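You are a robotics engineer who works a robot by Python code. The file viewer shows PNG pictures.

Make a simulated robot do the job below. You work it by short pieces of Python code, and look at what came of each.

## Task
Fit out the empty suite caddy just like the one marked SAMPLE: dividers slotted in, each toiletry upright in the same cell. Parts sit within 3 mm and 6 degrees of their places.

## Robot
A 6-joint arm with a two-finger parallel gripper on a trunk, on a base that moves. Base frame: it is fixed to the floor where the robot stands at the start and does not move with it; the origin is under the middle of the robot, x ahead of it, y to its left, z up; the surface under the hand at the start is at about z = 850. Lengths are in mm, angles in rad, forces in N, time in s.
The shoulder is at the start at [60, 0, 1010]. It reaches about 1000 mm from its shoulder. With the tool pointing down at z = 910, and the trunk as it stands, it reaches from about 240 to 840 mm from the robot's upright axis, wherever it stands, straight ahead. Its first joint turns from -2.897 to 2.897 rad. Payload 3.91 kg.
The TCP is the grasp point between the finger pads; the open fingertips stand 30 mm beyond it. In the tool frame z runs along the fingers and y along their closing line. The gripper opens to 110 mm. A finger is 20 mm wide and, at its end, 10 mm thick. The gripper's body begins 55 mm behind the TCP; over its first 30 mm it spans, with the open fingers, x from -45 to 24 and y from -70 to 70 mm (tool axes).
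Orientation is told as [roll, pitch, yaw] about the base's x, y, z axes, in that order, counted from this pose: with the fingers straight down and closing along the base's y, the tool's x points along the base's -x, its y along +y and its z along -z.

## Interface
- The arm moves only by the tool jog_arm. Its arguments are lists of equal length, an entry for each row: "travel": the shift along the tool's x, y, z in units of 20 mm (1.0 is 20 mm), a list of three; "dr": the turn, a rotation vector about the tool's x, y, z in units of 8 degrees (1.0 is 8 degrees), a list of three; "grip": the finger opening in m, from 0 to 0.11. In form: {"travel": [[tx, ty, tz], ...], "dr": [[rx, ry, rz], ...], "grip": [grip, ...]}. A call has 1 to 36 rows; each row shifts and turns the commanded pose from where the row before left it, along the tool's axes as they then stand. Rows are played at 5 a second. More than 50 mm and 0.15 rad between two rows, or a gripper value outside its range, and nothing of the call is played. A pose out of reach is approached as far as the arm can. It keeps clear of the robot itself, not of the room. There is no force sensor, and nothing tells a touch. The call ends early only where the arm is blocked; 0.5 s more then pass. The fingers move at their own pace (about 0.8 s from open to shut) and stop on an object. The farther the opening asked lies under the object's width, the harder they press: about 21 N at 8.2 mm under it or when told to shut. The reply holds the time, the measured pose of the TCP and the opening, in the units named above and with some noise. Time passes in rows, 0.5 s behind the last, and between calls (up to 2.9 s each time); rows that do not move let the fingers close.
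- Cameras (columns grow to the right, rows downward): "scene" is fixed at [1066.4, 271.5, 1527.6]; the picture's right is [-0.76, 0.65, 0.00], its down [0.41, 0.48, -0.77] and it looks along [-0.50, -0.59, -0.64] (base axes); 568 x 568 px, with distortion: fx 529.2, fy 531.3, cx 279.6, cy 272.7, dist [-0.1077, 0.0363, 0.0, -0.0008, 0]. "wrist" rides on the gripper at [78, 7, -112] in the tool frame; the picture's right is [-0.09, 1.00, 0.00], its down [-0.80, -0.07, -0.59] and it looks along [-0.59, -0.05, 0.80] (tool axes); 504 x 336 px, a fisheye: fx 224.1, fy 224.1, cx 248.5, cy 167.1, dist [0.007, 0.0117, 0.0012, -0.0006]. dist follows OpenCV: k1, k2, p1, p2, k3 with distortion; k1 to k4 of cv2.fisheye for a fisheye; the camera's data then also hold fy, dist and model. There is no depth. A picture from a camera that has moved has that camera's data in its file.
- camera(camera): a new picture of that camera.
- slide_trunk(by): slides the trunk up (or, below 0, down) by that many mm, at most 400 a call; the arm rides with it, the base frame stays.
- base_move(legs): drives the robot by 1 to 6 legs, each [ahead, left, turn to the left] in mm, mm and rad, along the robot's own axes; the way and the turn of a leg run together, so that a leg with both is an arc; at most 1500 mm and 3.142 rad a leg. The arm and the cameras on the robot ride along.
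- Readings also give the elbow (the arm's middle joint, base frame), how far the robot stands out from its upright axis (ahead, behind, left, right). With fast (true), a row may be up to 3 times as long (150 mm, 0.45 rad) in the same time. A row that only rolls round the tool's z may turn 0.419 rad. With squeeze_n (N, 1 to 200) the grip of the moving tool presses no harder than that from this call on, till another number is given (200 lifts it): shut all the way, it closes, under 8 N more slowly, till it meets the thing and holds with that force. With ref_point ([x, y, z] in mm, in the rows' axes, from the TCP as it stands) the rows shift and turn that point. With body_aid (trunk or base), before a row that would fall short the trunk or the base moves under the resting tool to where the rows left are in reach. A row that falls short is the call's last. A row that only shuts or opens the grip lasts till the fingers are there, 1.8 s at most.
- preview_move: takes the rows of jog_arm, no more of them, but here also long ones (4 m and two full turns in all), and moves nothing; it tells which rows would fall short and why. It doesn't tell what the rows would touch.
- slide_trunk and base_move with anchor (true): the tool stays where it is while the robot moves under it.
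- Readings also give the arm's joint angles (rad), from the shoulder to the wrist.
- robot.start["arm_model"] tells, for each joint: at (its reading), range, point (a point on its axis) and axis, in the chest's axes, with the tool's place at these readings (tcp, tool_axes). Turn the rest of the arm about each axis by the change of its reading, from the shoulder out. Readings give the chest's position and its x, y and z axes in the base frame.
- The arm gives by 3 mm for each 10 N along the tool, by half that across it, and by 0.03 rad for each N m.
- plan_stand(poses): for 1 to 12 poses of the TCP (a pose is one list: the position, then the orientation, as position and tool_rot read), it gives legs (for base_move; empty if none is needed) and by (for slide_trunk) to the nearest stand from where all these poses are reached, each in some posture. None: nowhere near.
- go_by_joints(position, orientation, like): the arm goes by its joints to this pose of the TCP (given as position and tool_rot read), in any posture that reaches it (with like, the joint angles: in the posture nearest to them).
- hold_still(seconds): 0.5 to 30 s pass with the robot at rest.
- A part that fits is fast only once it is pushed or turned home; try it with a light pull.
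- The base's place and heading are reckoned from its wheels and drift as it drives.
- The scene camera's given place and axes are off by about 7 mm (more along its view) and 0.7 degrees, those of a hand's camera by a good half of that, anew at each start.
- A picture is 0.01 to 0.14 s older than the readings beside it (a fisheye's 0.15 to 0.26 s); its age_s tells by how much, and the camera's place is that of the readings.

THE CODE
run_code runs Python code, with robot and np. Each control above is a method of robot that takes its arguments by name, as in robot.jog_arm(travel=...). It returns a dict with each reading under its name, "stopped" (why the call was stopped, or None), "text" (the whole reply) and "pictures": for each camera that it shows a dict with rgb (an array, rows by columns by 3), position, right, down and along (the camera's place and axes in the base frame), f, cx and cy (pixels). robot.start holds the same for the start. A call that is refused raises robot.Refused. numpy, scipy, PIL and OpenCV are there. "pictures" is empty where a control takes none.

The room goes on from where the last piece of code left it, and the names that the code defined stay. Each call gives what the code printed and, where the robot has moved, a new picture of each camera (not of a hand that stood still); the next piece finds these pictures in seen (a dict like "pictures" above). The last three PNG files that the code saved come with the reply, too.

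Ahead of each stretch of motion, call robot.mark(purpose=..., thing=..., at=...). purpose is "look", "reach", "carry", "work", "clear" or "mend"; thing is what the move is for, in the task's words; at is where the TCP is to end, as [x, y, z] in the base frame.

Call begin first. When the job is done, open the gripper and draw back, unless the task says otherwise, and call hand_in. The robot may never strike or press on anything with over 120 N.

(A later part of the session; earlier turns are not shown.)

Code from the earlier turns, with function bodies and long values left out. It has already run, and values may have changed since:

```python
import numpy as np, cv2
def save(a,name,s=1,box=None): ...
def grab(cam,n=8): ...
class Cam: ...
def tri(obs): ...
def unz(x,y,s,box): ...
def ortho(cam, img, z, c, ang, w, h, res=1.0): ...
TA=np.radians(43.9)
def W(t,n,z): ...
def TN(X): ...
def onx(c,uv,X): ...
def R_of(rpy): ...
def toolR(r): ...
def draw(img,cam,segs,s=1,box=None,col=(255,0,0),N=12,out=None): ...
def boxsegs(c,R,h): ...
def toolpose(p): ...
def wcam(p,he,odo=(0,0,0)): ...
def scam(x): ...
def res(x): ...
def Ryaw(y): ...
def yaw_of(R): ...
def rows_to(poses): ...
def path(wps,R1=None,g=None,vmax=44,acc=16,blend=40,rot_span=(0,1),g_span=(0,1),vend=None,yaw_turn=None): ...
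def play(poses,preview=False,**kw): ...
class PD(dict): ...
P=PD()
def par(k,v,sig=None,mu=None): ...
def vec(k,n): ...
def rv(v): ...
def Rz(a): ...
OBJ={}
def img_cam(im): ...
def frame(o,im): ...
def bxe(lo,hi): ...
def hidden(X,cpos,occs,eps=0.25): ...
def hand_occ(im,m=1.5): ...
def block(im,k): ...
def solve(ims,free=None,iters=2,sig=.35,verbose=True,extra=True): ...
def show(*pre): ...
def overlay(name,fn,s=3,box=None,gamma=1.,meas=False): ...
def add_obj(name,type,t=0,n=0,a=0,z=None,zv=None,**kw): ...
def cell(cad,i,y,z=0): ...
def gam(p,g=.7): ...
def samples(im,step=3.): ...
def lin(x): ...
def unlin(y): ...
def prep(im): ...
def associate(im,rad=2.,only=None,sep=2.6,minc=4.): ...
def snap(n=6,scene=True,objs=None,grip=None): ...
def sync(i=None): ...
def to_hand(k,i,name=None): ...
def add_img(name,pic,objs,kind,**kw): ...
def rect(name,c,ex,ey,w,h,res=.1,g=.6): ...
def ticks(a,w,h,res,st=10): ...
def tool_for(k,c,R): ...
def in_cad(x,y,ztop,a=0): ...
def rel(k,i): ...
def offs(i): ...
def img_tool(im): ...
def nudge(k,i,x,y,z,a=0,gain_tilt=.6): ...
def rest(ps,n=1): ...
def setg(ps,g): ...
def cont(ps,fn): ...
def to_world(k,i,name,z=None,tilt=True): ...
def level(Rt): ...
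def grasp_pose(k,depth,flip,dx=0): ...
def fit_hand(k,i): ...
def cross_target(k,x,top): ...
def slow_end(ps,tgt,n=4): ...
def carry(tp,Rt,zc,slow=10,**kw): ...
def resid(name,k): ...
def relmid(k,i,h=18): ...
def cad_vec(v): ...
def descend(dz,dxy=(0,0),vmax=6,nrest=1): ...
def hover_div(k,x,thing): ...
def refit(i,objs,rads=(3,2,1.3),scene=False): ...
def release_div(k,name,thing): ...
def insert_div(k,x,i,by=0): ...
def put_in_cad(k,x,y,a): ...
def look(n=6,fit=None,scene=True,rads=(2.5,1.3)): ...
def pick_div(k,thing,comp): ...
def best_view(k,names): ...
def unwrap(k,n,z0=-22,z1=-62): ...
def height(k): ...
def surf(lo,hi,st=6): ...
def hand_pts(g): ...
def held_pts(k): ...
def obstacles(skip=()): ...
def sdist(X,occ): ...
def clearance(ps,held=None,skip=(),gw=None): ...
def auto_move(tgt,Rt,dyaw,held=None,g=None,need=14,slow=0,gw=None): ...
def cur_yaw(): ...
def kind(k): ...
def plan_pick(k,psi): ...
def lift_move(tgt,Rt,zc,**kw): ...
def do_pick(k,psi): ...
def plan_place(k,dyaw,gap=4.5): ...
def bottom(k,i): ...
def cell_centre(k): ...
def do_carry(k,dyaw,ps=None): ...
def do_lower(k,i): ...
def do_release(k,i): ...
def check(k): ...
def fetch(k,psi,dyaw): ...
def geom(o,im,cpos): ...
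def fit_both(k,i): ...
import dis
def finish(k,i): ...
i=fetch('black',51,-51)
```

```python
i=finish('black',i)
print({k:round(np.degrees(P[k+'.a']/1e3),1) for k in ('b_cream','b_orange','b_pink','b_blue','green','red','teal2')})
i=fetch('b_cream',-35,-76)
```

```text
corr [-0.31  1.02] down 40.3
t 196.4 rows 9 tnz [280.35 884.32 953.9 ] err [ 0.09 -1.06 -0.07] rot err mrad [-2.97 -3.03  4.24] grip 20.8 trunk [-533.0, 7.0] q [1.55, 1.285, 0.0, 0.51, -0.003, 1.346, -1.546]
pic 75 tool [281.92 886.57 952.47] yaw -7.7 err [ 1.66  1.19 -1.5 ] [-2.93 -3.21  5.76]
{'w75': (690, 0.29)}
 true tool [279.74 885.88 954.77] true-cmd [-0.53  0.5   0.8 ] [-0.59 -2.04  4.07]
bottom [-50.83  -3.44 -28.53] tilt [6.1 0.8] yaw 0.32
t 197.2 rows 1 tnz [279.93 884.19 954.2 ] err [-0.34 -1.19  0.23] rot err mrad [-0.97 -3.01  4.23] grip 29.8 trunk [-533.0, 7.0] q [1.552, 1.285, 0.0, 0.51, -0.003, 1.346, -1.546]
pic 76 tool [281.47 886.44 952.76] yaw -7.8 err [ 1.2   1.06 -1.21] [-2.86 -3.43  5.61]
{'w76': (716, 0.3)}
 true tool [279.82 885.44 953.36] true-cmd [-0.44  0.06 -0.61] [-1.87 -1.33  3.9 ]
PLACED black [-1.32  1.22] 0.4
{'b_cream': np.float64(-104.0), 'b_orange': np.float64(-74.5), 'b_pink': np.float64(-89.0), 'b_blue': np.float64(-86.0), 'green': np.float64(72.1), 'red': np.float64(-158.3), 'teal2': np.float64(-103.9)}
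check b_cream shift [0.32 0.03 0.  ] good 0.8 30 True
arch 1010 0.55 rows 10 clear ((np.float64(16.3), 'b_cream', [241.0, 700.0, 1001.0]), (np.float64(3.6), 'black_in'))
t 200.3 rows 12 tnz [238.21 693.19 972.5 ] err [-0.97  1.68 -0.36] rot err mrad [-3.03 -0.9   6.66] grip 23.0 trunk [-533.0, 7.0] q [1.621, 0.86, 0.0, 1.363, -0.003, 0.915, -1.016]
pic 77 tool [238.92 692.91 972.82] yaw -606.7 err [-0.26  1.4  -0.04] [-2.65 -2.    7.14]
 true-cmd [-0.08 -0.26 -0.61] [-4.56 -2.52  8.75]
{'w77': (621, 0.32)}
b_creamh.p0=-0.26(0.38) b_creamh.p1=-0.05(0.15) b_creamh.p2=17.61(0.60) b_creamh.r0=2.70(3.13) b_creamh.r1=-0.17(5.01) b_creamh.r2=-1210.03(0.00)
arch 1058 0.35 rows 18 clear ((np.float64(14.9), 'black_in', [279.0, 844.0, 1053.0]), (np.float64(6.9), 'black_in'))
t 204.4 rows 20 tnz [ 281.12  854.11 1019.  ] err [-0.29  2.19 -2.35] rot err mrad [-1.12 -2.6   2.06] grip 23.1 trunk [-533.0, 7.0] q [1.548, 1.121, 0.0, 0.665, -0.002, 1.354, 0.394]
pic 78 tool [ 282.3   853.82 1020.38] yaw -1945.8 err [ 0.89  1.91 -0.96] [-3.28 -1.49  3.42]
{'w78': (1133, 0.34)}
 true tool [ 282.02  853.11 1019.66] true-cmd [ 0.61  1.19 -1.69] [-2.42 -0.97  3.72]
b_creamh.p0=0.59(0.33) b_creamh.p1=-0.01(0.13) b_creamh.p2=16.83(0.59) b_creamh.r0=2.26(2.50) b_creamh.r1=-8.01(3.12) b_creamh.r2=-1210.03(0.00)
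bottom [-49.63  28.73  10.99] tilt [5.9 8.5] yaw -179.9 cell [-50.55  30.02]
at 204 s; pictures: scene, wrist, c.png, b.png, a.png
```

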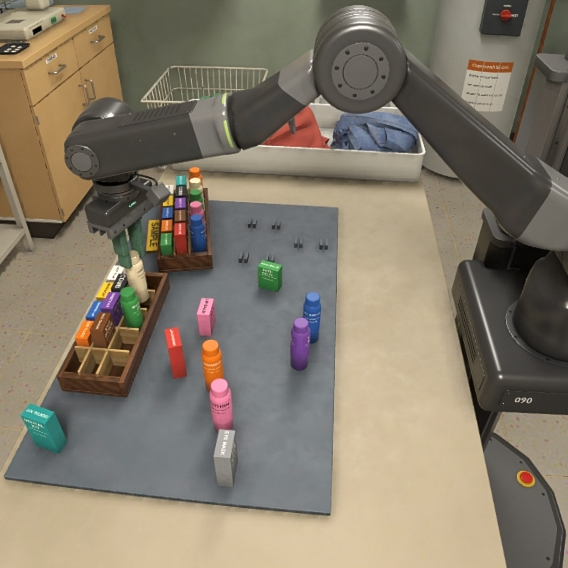

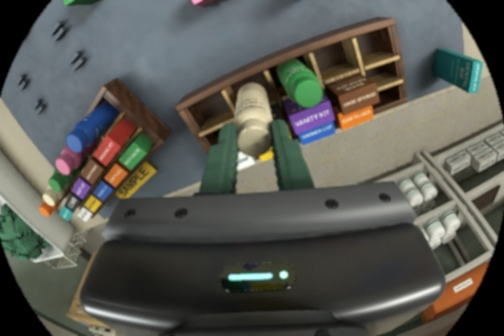

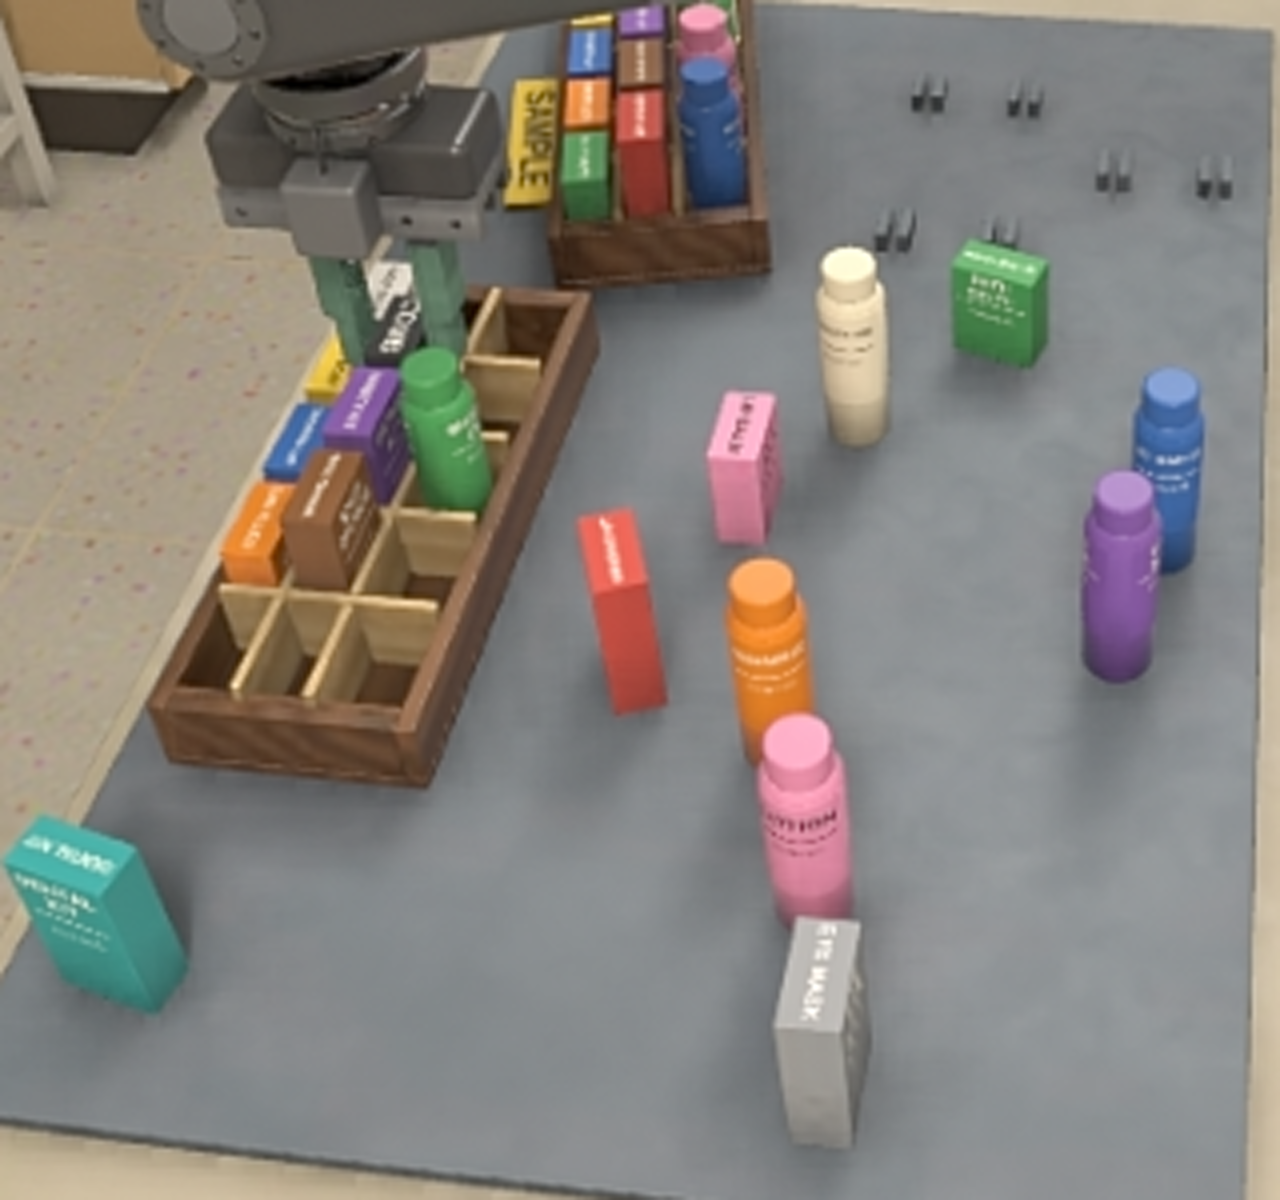

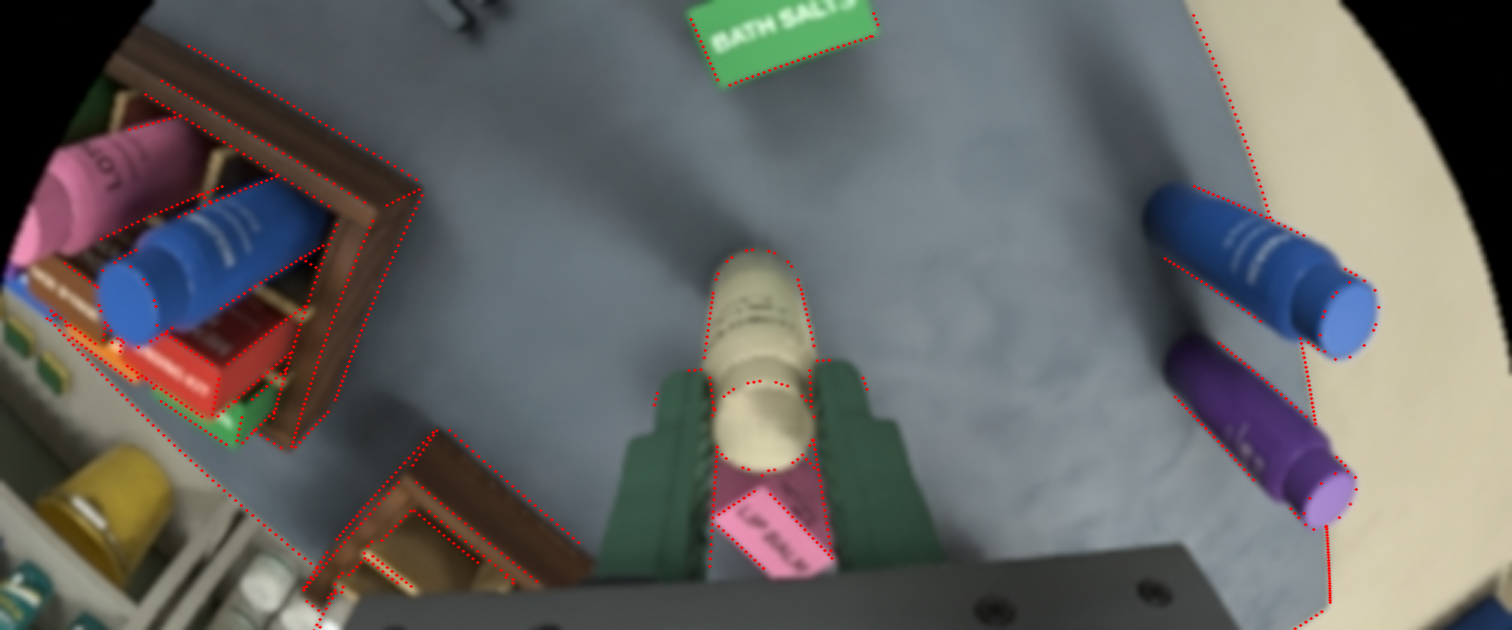

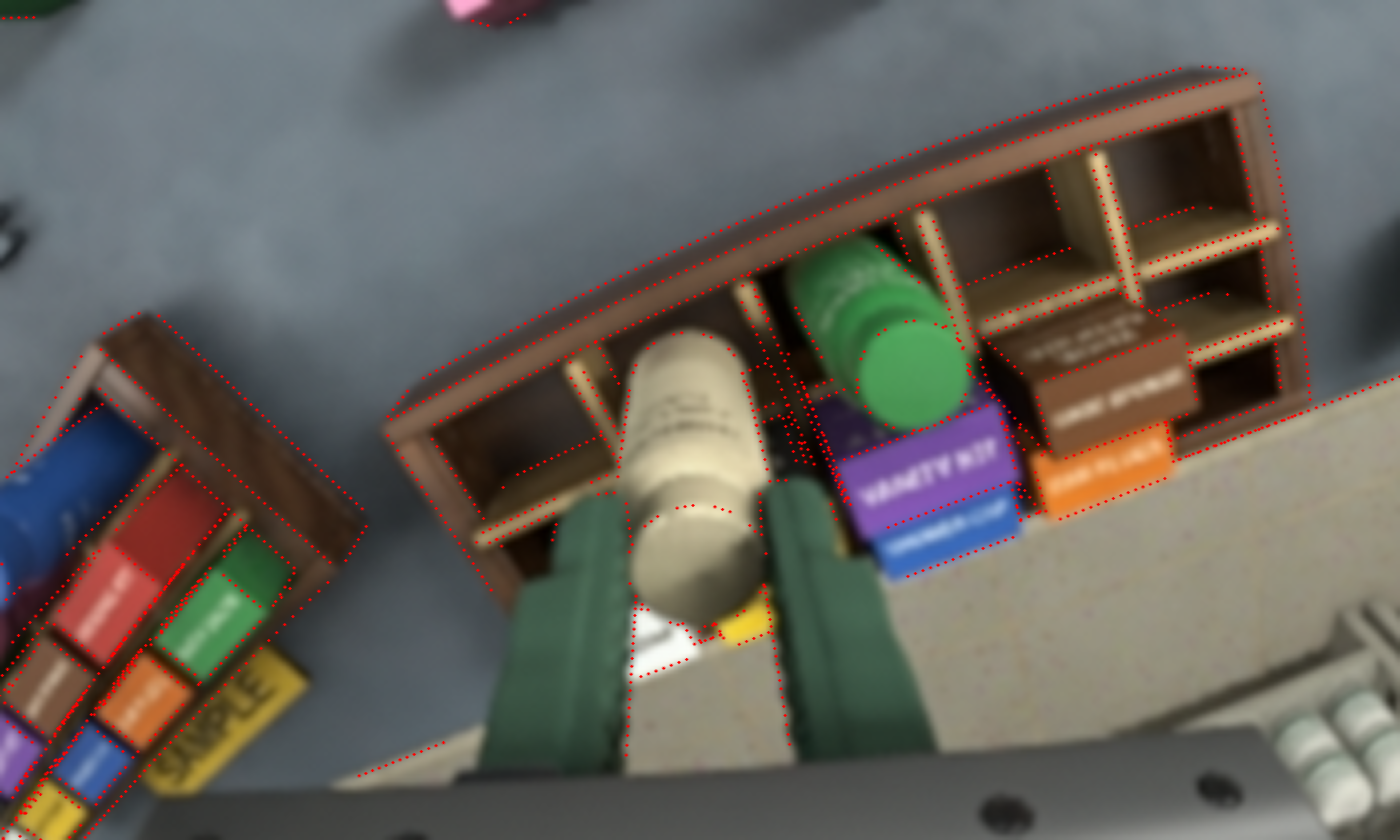

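```python
fit_both('b_cream',i)
b,tl,yw=bottom('b_cream',i)
assert np.abs(tl).max()<20 and np.linalg.norm(b[:2]-cell_centre('b_cream'))<3.5
i=finish('b_cream',i)
```

```text
{'w78': (1123, 0.35), 's78': (22, 0.21)}
b_creamh.p0=-0.04(0.22) b_creamh.p1=0.05(0.13) b_creamh.p2=17.98(0.36) b_creamh.r0=1.02(2.24) b_creamh.r1=-6.22(2.81) b_creamh.r2=-1210.03(0.00)
bottom [-49.71  28.27   9.81] tilt [5.3 6.1] cell [-50.55  30.02]
corr [-0.34  1.3 ] down 40.2
t 206.3 rows 9 tnz [280.78 851.14 980.3 ] err [-0.31  0.53 -0.88] rot err mrad [-2.98 -3.33  4.06] grip 23.1 trunk [-533.0, 7.0] q [1.548, 1.155, 0.0, 0.707, -0.003, 1.276, 0.394]
pic 79 tool [282.59 850.53 980.33] yaw -1945.6 err [ 1.5  -0.08 -0.84] [-2.94 -3.58  3.69]
{'w79': (1143, 0.4)}
 true tool [281.84 851.09 981.47] true-cmd [0.75 0.48 0.3 ] [-2.41 -1.05  4.84]
bottom [-50.05  30.86 -28.38] tilt [7.8 1.7] yaw -179.84
t 207.1 rows 1 tnz [282.71 852.31 980.2 ] err [ 1.62  1.7  -0.98] rot err mrad [-1.12 -2.6   2.06] grip 32.1 trunk [-533.0, 7.0] q [1.548, 1.157, 0.0, 0.707, -0.003, 1.276, 0.396]
pic 80 tool [282.54 851.9  980.52] yaw -1948.8 err [ 1.45  1.29 -0.65] [-1.72 -2.81  0.41]
{'w80': (1151, 0.4)}
 true tool [282.25 850.87 979.93] true-cmd [ 1.16  0.26 -1.25] [-1.78 -1.39  3.39]
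PLACED b_cream [0.38 0.97] -179.8
at 207 s; pictures: scene, wrist, c.png
```

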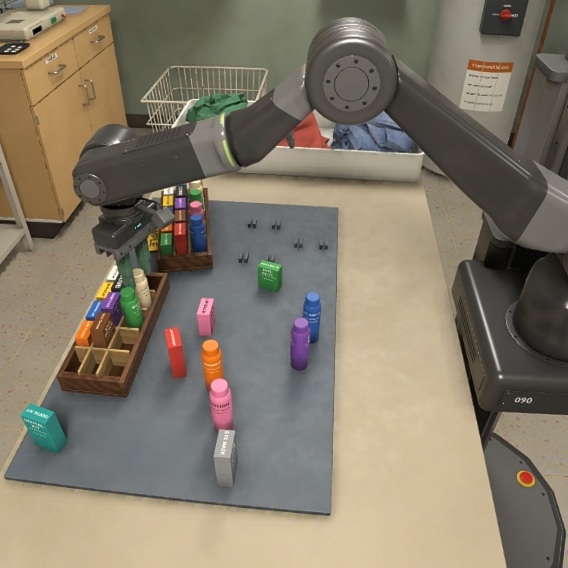

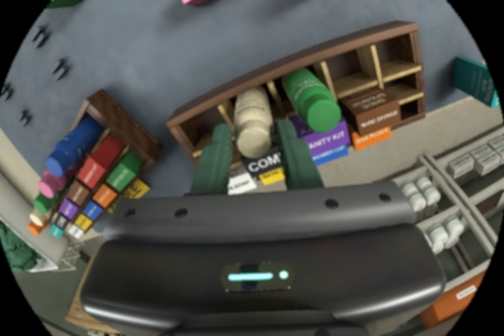

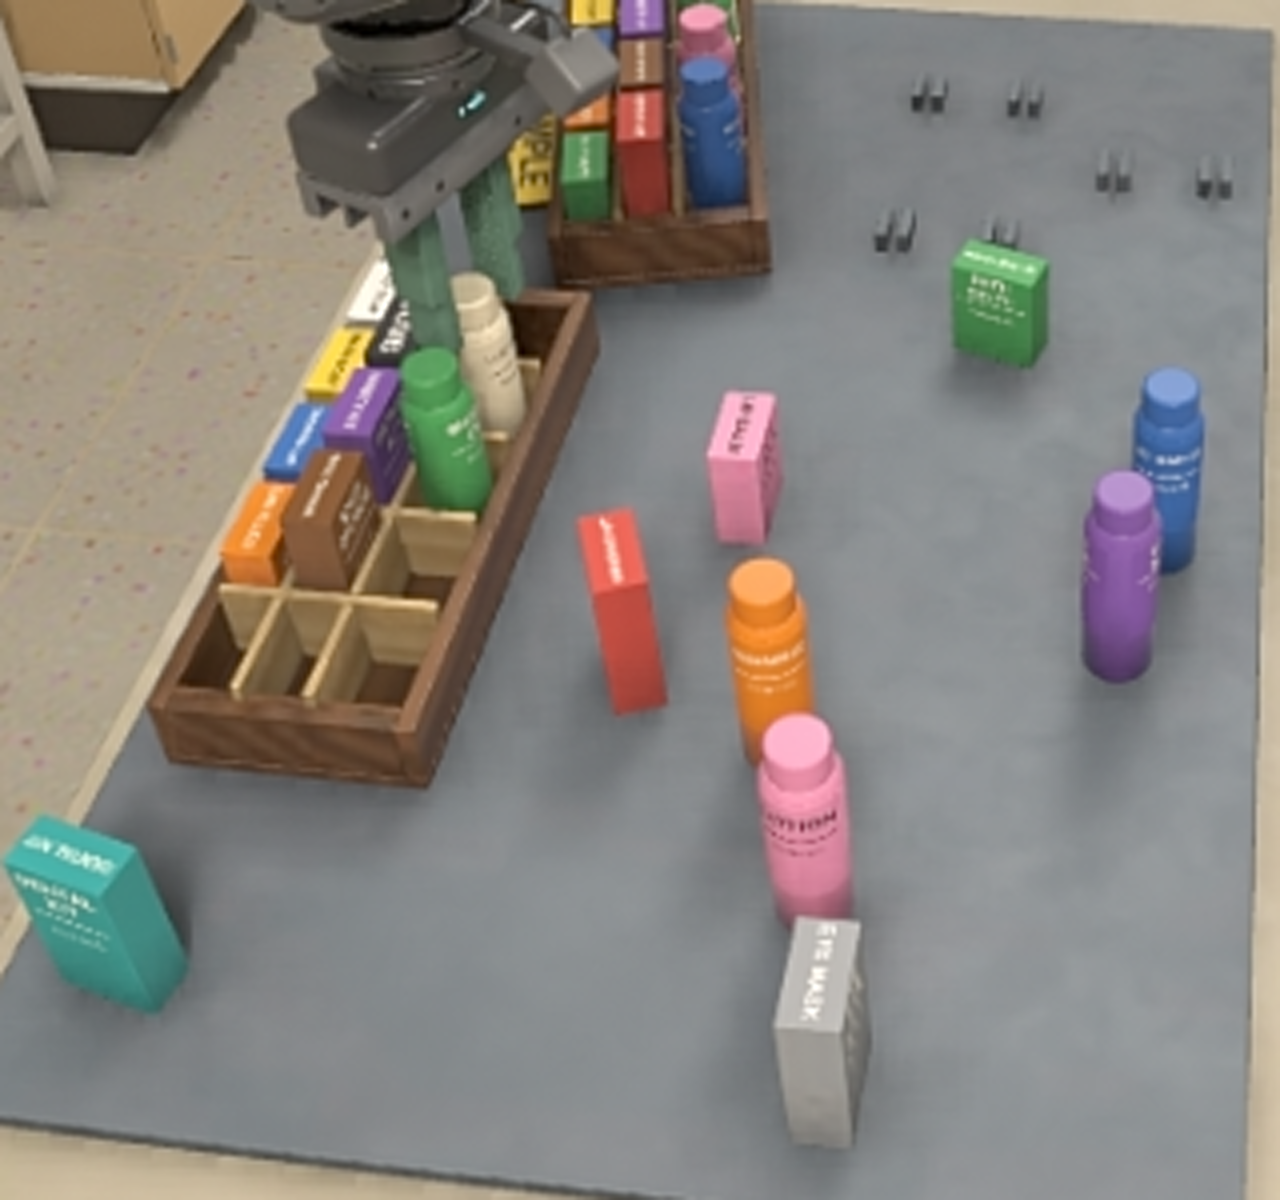

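```python
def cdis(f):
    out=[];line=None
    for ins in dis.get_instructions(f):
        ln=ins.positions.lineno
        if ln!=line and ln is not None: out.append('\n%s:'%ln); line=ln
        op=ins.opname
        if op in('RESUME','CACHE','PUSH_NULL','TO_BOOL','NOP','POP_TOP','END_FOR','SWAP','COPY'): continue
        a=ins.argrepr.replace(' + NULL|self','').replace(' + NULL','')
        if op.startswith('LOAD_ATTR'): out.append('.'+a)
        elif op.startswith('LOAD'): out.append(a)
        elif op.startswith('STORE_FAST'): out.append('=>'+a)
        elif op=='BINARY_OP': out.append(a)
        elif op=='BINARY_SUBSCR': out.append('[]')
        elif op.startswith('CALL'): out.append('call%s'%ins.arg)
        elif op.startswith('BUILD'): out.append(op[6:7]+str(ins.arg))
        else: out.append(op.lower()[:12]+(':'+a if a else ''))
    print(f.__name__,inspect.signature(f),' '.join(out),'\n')
for f in (plan_pick,do_pick,plan_place,do_carry,auto_move,to_hand): cdis(f)
```

```text
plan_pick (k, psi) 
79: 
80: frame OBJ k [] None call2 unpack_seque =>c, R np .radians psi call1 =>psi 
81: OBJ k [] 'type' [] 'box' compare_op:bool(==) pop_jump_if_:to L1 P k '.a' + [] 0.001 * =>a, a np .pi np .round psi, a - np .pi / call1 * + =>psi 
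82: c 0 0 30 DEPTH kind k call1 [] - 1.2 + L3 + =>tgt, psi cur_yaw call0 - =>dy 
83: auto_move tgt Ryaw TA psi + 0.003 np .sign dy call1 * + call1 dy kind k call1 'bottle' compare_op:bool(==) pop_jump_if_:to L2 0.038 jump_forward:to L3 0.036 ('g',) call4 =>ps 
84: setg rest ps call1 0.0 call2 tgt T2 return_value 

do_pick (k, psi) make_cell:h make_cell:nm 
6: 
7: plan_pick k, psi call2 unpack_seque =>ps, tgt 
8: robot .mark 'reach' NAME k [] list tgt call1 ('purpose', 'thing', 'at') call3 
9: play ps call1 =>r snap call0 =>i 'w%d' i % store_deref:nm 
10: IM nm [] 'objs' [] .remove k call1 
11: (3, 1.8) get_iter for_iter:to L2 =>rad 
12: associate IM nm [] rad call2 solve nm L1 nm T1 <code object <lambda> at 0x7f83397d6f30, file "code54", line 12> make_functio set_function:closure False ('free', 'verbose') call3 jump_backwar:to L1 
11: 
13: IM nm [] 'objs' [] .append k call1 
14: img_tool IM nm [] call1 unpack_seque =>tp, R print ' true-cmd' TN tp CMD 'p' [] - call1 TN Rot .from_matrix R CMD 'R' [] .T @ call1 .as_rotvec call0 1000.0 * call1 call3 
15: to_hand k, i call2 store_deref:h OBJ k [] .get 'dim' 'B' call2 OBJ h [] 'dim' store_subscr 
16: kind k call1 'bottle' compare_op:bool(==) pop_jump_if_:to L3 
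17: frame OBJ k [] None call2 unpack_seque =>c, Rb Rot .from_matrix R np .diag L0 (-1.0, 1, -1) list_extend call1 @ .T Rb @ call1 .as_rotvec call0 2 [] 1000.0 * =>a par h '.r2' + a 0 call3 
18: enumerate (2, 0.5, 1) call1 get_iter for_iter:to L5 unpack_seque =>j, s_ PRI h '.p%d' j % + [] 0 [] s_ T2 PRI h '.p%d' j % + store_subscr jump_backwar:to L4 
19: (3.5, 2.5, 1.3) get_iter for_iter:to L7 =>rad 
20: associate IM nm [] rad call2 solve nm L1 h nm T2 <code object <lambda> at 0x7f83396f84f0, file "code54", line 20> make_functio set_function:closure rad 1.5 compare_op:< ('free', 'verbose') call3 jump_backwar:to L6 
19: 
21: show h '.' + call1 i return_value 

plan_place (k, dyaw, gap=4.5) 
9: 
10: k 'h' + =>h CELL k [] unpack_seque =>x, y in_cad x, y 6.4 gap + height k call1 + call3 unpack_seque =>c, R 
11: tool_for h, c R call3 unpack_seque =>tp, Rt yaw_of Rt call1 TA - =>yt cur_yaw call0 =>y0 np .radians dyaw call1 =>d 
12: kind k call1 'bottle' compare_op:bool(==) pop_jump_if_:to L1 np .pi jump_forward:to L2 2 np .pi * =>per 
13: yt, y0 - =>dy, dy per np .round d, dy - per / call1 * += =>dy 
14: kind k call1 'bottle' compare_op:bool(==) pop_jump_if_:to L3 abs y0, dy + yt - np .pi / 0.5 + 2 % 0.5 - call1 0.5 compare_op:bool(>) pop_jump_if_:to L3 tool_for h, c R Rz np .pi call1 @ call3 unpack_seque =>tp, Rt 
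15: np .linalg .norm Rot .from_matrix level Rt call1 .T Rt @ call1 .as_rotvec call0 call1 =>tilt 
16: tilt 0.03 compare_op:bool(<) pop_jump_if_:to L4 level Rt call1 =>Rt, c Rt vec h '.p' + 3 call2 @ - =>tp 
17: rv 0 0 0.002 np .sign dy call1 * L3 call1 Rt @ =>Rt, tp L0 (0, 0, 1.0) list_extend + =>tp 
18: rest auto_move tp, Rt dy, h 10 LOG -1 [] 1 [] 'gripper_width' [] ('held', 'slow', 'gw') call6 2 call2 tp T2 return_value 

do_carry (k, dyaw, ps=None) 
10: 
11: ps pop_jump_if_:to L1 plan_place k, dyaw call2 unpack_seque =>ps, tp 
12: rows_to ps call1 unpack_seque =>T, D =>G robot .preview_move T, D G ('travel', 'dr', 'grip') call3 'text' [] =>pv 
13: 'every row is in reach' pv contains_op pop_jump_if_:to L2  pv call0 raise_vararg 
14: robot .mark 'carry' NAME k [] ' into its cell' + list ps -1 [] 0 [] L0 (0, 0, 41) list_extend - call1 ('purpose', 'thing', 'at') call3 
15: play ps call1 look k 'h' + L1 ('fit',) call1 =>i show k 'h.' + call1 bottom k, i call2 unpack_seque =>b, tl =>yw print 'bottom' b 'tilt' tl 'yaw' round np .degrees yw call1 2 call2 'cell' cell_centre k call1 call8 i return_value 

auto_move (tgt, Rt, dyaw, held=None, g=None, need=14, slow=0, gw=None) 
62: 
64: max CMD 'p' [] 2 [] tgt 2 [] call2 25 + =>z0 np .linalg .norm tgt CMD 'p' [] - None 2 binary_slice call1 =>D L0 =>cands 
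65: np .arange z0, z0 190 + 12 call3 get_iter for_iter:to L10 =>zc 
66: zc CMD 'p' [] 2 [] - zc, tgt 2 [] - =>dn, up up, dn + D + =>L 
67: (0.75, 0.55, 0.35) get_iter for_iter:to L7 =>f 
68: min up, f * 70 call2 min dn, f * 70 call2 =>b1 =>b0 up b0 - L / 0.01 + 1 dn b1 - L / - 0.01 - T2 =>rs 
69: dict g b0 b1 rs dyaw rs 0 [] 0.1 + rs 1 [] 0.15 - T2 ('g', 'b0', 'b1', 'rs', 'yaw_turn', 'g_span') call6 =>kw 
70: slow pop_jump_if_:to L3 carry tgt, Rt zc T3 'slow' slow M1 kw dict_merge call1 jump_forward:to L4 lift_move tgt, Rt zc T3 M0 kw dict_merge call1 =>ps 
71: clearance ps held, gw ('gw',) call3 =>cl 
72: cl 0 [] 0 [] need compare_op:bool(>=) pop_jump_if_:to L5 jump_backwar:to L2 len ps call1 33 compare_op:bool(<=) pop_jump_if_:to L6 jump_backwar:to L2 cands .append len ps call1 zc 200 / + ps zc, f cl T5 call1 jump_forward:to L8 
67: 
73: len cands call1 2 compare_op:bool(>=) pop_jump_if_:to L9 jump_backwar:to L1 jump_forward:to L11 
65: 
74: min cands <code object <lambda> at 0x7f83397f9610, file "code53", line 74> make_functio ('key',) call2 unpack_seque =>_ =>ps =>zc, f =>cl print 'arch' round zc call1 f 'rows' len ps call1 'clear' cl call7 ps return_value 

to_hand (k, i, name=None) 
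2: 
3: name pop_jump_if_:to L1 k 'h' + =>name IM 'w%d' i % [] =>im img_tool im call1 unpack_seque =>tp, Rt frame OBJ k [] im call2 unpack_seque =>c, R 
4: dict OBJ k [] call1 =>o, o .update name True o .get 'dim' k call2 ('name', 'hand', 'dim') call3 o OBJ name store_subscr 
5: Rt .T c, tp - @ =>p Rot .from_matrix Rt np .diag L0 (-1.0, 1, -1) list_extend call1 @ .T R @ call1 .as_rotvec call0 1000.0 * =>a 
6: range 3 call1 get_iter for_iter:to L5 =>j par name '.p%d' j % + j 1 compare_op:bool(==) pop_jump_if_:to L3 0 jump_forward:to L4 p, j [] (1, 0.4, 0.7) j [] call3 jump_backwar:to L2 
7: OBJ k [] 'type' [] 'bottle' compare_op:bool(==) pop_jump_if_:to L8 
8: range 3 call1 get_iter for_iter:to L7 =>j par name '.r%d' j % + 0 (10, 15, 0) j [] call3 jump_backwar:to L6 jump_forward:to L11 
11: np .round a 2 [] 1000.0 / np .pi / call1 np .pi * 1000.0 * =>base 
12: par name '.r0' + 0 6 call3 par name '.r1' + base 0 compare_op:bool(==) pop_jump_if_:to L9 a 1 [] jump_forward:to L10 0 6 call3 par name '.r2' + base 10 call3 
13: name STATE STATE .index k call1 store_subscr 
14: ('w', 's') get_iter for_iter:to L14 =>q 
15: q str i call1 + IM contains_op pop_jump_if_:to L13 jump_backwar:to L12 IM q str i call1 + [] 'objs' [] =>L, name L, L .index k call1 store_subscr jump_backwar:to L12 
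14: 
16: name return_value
at 207 s; pictures: none, as the robot has not moved
```

```python
_plan_pick0=plan_pick
LEAN={'teal2':10.0}
def plan_pick(k,psi):
    if k not in LEAN: return _plan_pick0(k,psi)
    c,R=frame(OBJ[k],None); psi=np.radians(psi)
    a=P[k+'.a']*1e-3; psi=a+np.pi*np.round((psi-a)/np.pi)
    dy=psi-cur_yaw()
    Rt=Ryaw(TA+psi+0.003*np.sign(dy))@rv([0,-np.radians(LEAN[k]),0])
    depth=13.5
    tgt=c-[0,0,depth/2]-Rt[:,2]*(30-depth/2)+[0,0,1.2]
    ps=auto_move(tgt,Rt,dy,g=0.036)
    return setg(rest(ps),0.0),tgt
check('teal2')
ps,tgt=plan_pick('teal2',-104)
for p,R,g in ps:
    w=TN(p-205*R[:,2]); print(TN(p),'z-axis',TN(R[:,2]),'yaw',round(np.degrees(yaw_of(R)-TA),1),round(g,3),'reach',round(np.linalg.norm(w-[333,146,1118])))
T,D,G=rows_to(ps); print(robot.preview_move(travel=T,dr=D,grip=G)['text'])
print(height('teal2'),height('white'),height('black'))
overlay('s%d'%i,'a.png',8,(0,370,110,480))
overlay('w78','b.png',8,(400,20,504,120))
```

```text
check teal2 shift [ 0.14 -0.04  0.56] good 0.92 62 True
arch 1018 0.55 rows 13 clear ((np.float64(14.6), 'b_cream_in', [287.0, 852.0, 1007.0]), (np.float64(3.5), 'b_cream_in'))
[281.09 850.61 986.39] z-axis [ 0.  0. -1.] yaw -111.7 0.032 reach 710
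[ 281.36  850.67 1002.03] z-axis [-0.  0. -1.] yaw -111.7 0.032 reach 712
[ 298.29  854.53 1018.07] z-axis [-0.    0.01 -1.  ] yaw -111.3 0.032 reach 715
[ 333.87  862.65 1018.18] z-axis [-0.01  0.02 -1.  ] yaw -110.5 0.036 reach 719
[ 373.87  871.78 1018.18] z-axis [-0.02  0.05 -1.  ] yaw -109.4 0.036 reach 725
[ 413.87  880.91 1018.18] z-axis [-0.02  0.07 -1.  ] yaw -108.1 0.036 reach 732
[ 453.87  890.03 1018.18] z-axis [-0.03  0.1  -0.99] yaw -106.8 0.036 reach 742
[ 493.87  899.16 1018.18] z-axis [-0.04  0.13 -0.99] yaw -105.6 0.036 reach 753
[ 533.83  908.28 1017.35] z-axis [-0.04  0.15 -0.99] yaw -104.6 0.036 reach 768
[559.29 914.08 995.01] z-axis [-0.04  0.16 -0.99] yaw -103.9 0.036 reach 775
[561.2  914.52 969.1 ] z-axis [-0.04  0.17 -0.98] yaw -103.7 0.036 reach 773
[561.2  914.52 953.45] z-axis [-0.04  0.17 -0.98] yaw -103.7 0.036 reach 772
[561.2  914.52 948.23] z-axis [-0.04  0.17 -0.98] yaw -103.7 0.036 reach 772
[561.2  914.52 948.23] z-axis [-0.04  0.17 -0.98] yaw -103.7 0.036 reach 772
[561.2  914.52 948.23] z-axis [-0.04  0.17 -0.98] yaw -103.7 0.0 reach 772
every row is in reach
73.82546492946761 51.86868013801149 73.82546492946761
at 207 s; pictures: scene, wrist, a.png, b.png
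```

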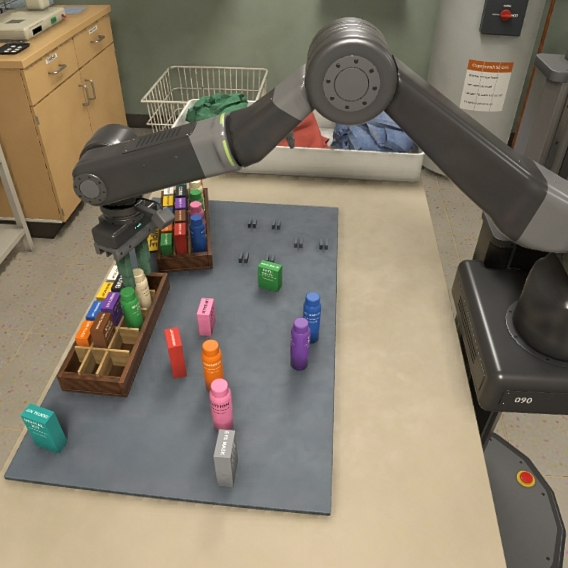

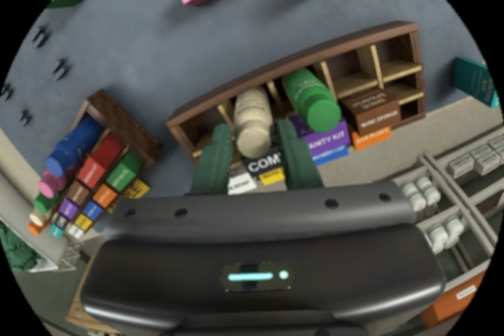

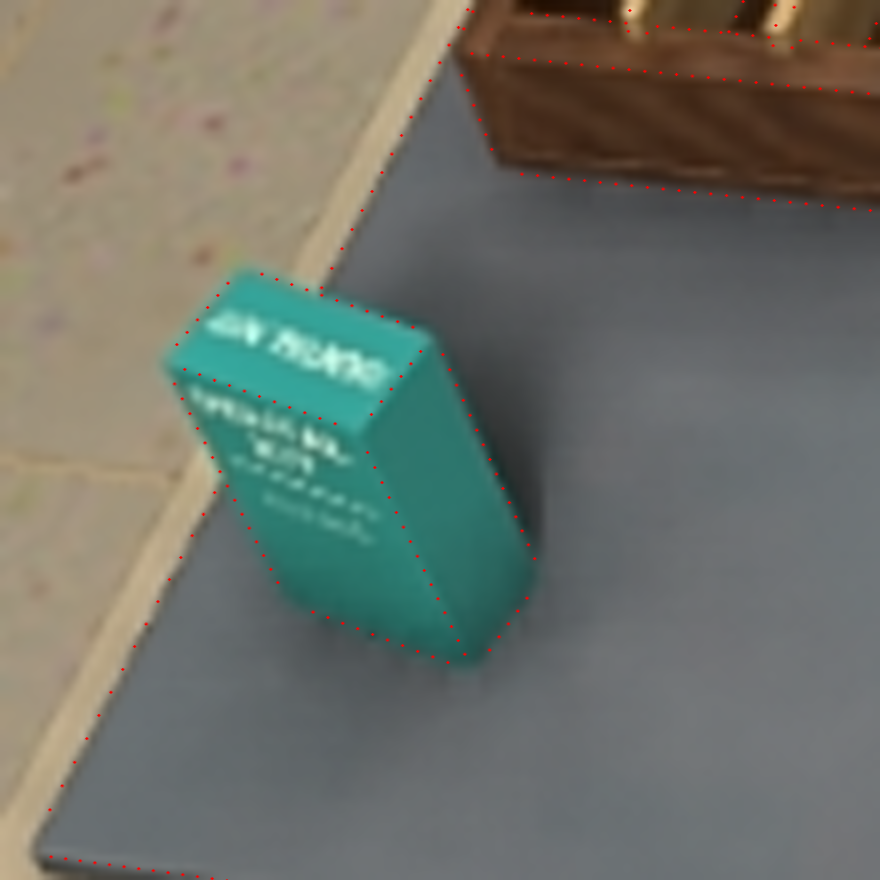

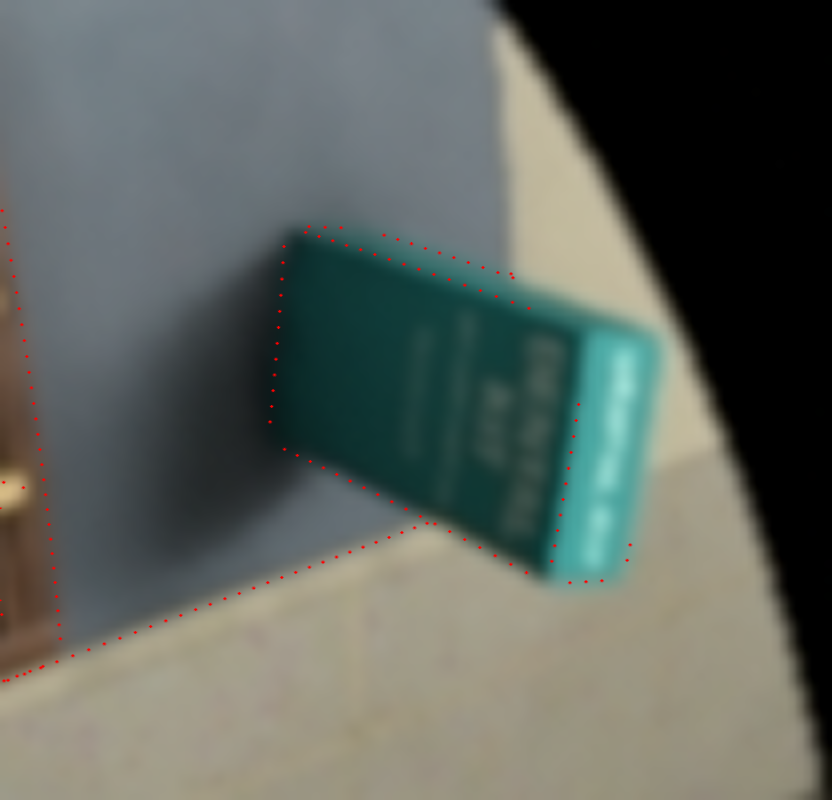

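```python
i=fetch('teal2',-104,104)
```

```text
check teal2 shift [ 0.14 -0.04  0.56] good 0.92 62 True
arch 1018 0.55 rows 13 clear ((np.float64(14.6), 'b_cream_in', [287.0, 852.0, 1007.0]), (np.float64(3.5), 'b_cream_in'))
t 210.7 rows 15 tnz [561.71 914.42 947.5 ] err [ 0.51 -0.1  -0.73] rot err mrad [ 3.67 -0.13  7.45] grip 20.6 trunk [-533.0, 7.0] q [1.173, 1.41, 0.0, 0.284, -0.105, 1.307, 0.646]
pic 81 tool [561.92 913.31 946.54] yaw -1801.2 err [ 0.72 -1.21 -1.69] [1.52 0.28 8.6 ]
 true-cmd [ 2.58 -0.5  -2.24] [ 0.61 -0.67  7.19]
{'w81': (492, 0.47)}
teal2h.p0=-2.16(0.28) teal2h.p1=0.26(0.20) teal2h.p2=14.25(0.43) teal2h.r0=2.15(4.38) teal2h.r1=167.22(3.42) teal2h.r2=0.17(8.49)
arch 1067 0.35 rows 23 clear ((np.float64(20.3), 'b_cream_in', [238.0, 887.0, 1057.0]), (np.float64(6.9), 'black_in'))
t 215.8 rows 25 tnz [227.86 887.24 994.2 ] err [1.63 1.73 0.54] rot err mrad [ 1.17 -2.21 -1.33] grip 20.6 trunk [-533.0, 7.0] q [1.67, 1.278, 0.0, 0.384, 0.166, 1.492, -1.674]
pic 82 tool [227.12 886.1  993.22] yaw -14.6 err [ 0.89  0.59 -0.44] [ 0.22 -2.89 -0.9 ]
{'w82': (559, 0.26)}
 true tool [226.89 886.36 993.2 ] true-cmd [ 0.65  0.85 -0.46] [ 0.52 -1.63 -1.06]
teal2h.p0=-3.20(0.21) teal2h.p1=0.08(0.20) teal2h.p2=15.46(0.39) teal2h.r0=1.55(4.25) teal2h.r1=177.54(2.29) teal2h.r2=1.64(8.11)
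bottom [-99.02  -5.03  10.42] tilt [12.   0.2] yaw 0.13 cell [-100.11   -3.99]
at 216 s; pictures: scene, wrist, b.png, a.png
```

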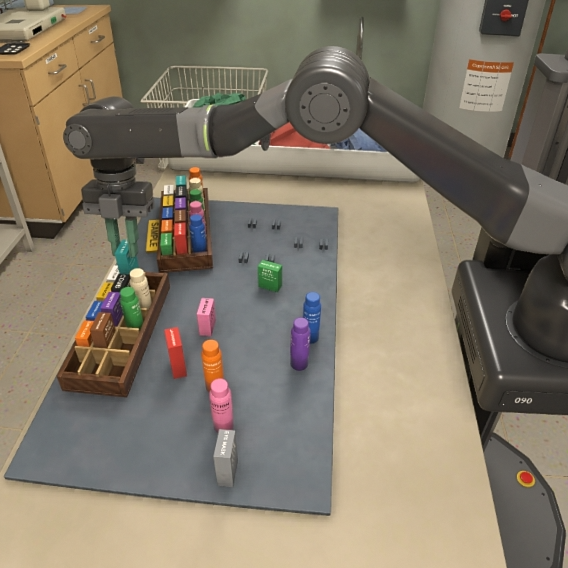

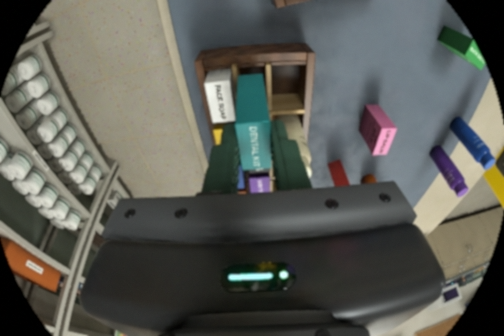

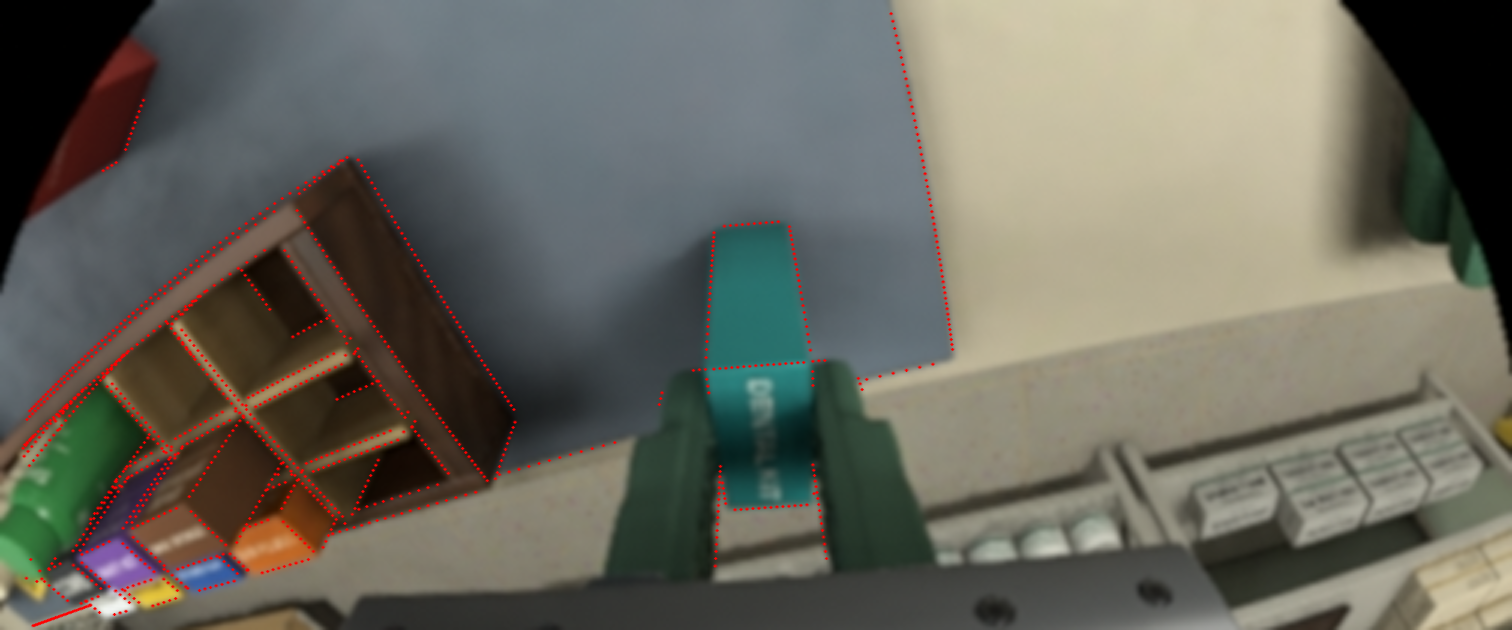

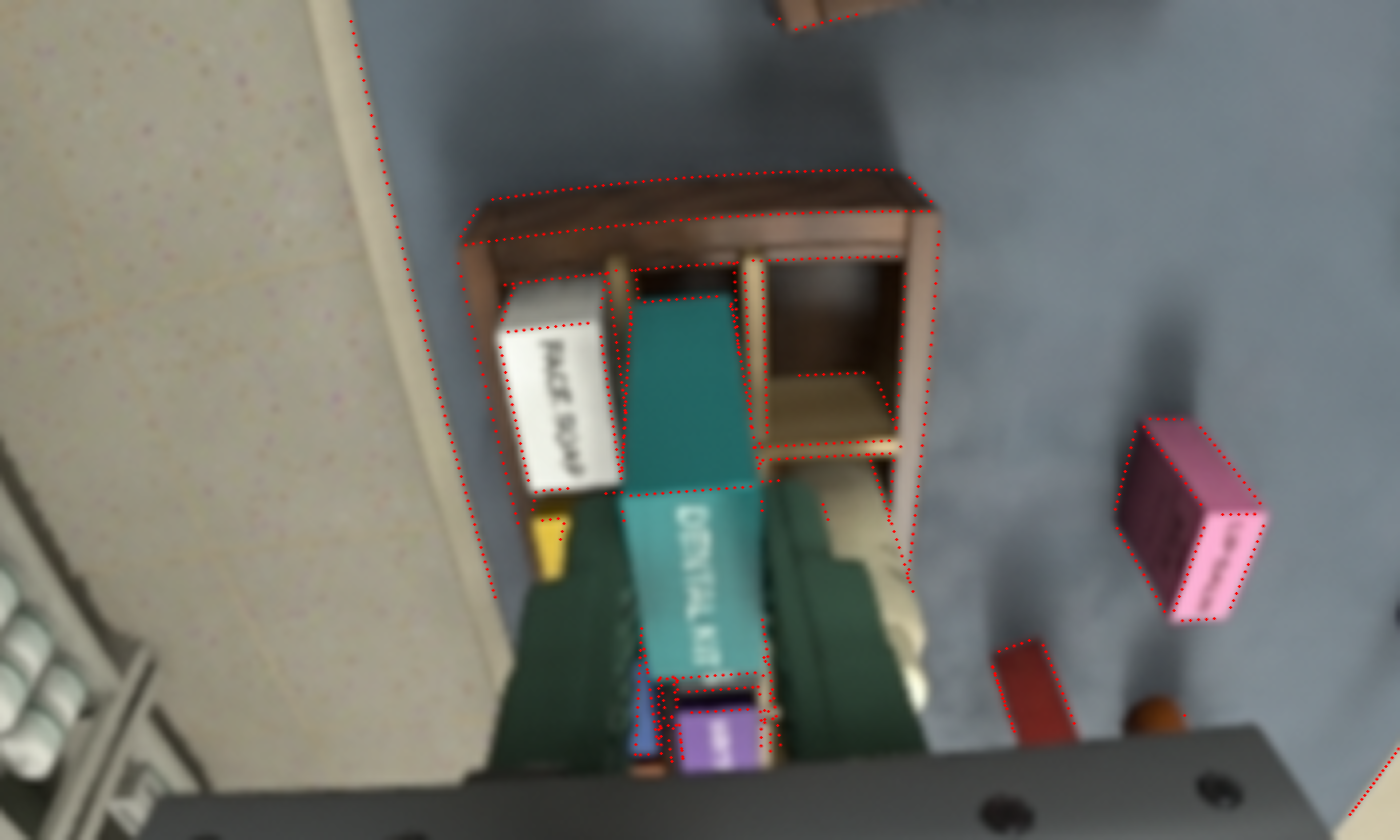

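```python
i=finish('teal2',i)
i=fetch('b_orange',0,-105.5)
fit_both('b_orange',i)
```

```text
corr [-0.8   0.74] down 40.2
t 217.7 rows 9 tnz [226.3  886.84 953.8 ] err [0.86 2.09 0.29] rot err mrad [ 3.15 -2.18 -1.  ] grip 20.6 trunk [-533.0, 7.0] q [1.672, 1.323, 0.0, 0.403, 0.166, 1.431, -1.686]
pic 83 tool [227.38 887.6  953.75] yaw -16.5 err [1.94 2.84 0.24] [ 1.   -0.4  -2.61]
{'w83': (520, 0.3)}
 true tool [225.38 886.14 954.15] true-cmd [-0.06  1.38  0.64] [ 1.83 -0.54 -1.59]
bottom [-99.68  -4.83 -29.22] tilt [7.2 0.3] yaw -0.01
t 218.5 rows 1 tnz [224.73 886.03 952.6 ] err [-0.71  1.27 -0.91] rot err mrad [ 1.15 -1.21  7.67] grip 29.5 trunk [-533.0, 7.0] q [1.672, 1.325, 0.0, 0.403, 0.168, 1.433, -1.695]
pic 84 tool [225.26 885.2  953.08] yaw -5.2 err [-0.18  0.44 -0.43] [ 1.81 -1.1   8.77]
{'w84': (532, 0.32)}
 true tool [224.69 886.04 952.78] true-cmd [-0.75  1.28 -0.73] [1.28 0.48 6.13]
PLACED teal2 [-1.16 -0.82] 0.3
check b_orange shift [0.35 0.25 0.  ] good 0.72 29 True
arch 1010 0.55 rows 12 clear ((np.float64(14.9), 'teal2_in', [227.0, 883.0, 985.0]), (np.float64(2.7), 'teal2_in'))
t 222.0 rows 14 tnz [430.27 695.23 973.2 ] err [-0.26  0.06  0.34] rot err mrad [ 0.98 -4.01  4.8 ] grip 23.1 trunk [-533.0, 7.0] q [1.276, 0.869, 0.0, 1.346, -0.003, 0.927, -1.285]
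pic 85 tool [430.38 695.08 972.47] yaw 5.9 err [-0.15 -0.09 -0.38] [-0.84 -1.7   2.89]
 true-cmd [-0.32  0.49 -0.56] [-1.7  -0.73  3.28]
{'w85': (637, 0.39)}
b_orangeh.p0=-1.55(0.40) b_orangeh.p1=-0.58(0.16) b_orangeh.p2=17.88(0.79) b_orangeh.r0=-8.45(5.36) b_orangeh.r1=24.55(8.19) b_orangeh.r2=-1306.55(0.00)
arch 1107 0.75 rows 22 clear ((np.float64(14.3), 'teal2_in', [234.0, 848.0, 1061.0]), (np.float64(10.5), 'teal2_in'))
t 226.9 rows 24 tnz [ 232.63  851.71 1018.8 ] err [ 0.37  1.69 -2.83] rot err mrad [ 2.48 -1.37  0.38] grip 22.8 trunk [-533.0, 7.0] q [1.62, 1.131, 0.0, 0.644, -0.002, 1.368, 0.229]
pic 86 tool [ 233.11  850.3  1018.49] yaw -1850.8 err [ 0.85  0.27 -3.14] [ 4.42 -0.37  1.75]
{'w86': (1146, 0.35)}
 true tool [ 232.26  851.02 1019.47] true-cmd [-0.    0.99 -2.16] [ 2.45 -0.63  1.26]
b_orangeh.p0=0.33(0.38) b_orangeh.p1=-0.20(0.18) b_orangeh.p2=17.14(0.62) b_orangeh.r0=3.97(3.14) b_orangeh.r1=-1.43(3.99) b_orangeh.r2=-1306.55(0.00)
bottom [-99.09  30.64  10.48] tilt [-0.5  1.3] yaw 179.97 cell [-100.11   30.02]
{'w86': (1137, 0.35), 's86': (17, 0.28)}
b_orangeh.p0=0.15(0.26) b_orangeh.p1=0.05(0.17) b_orangeh.p2=18.03(0.41) b_orangeh.r0=1.03(2.68) b_orangeh.r1=-3.97(3.41) b_orangeh.r2=-1306.55(0.00)
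bottom [-99.23  30.46   9.58] tilt [3.1 0.4] cell [-100.11   30.02]
at 227 s; pictures: scene, wrist, c.png, b.png, a.png
```

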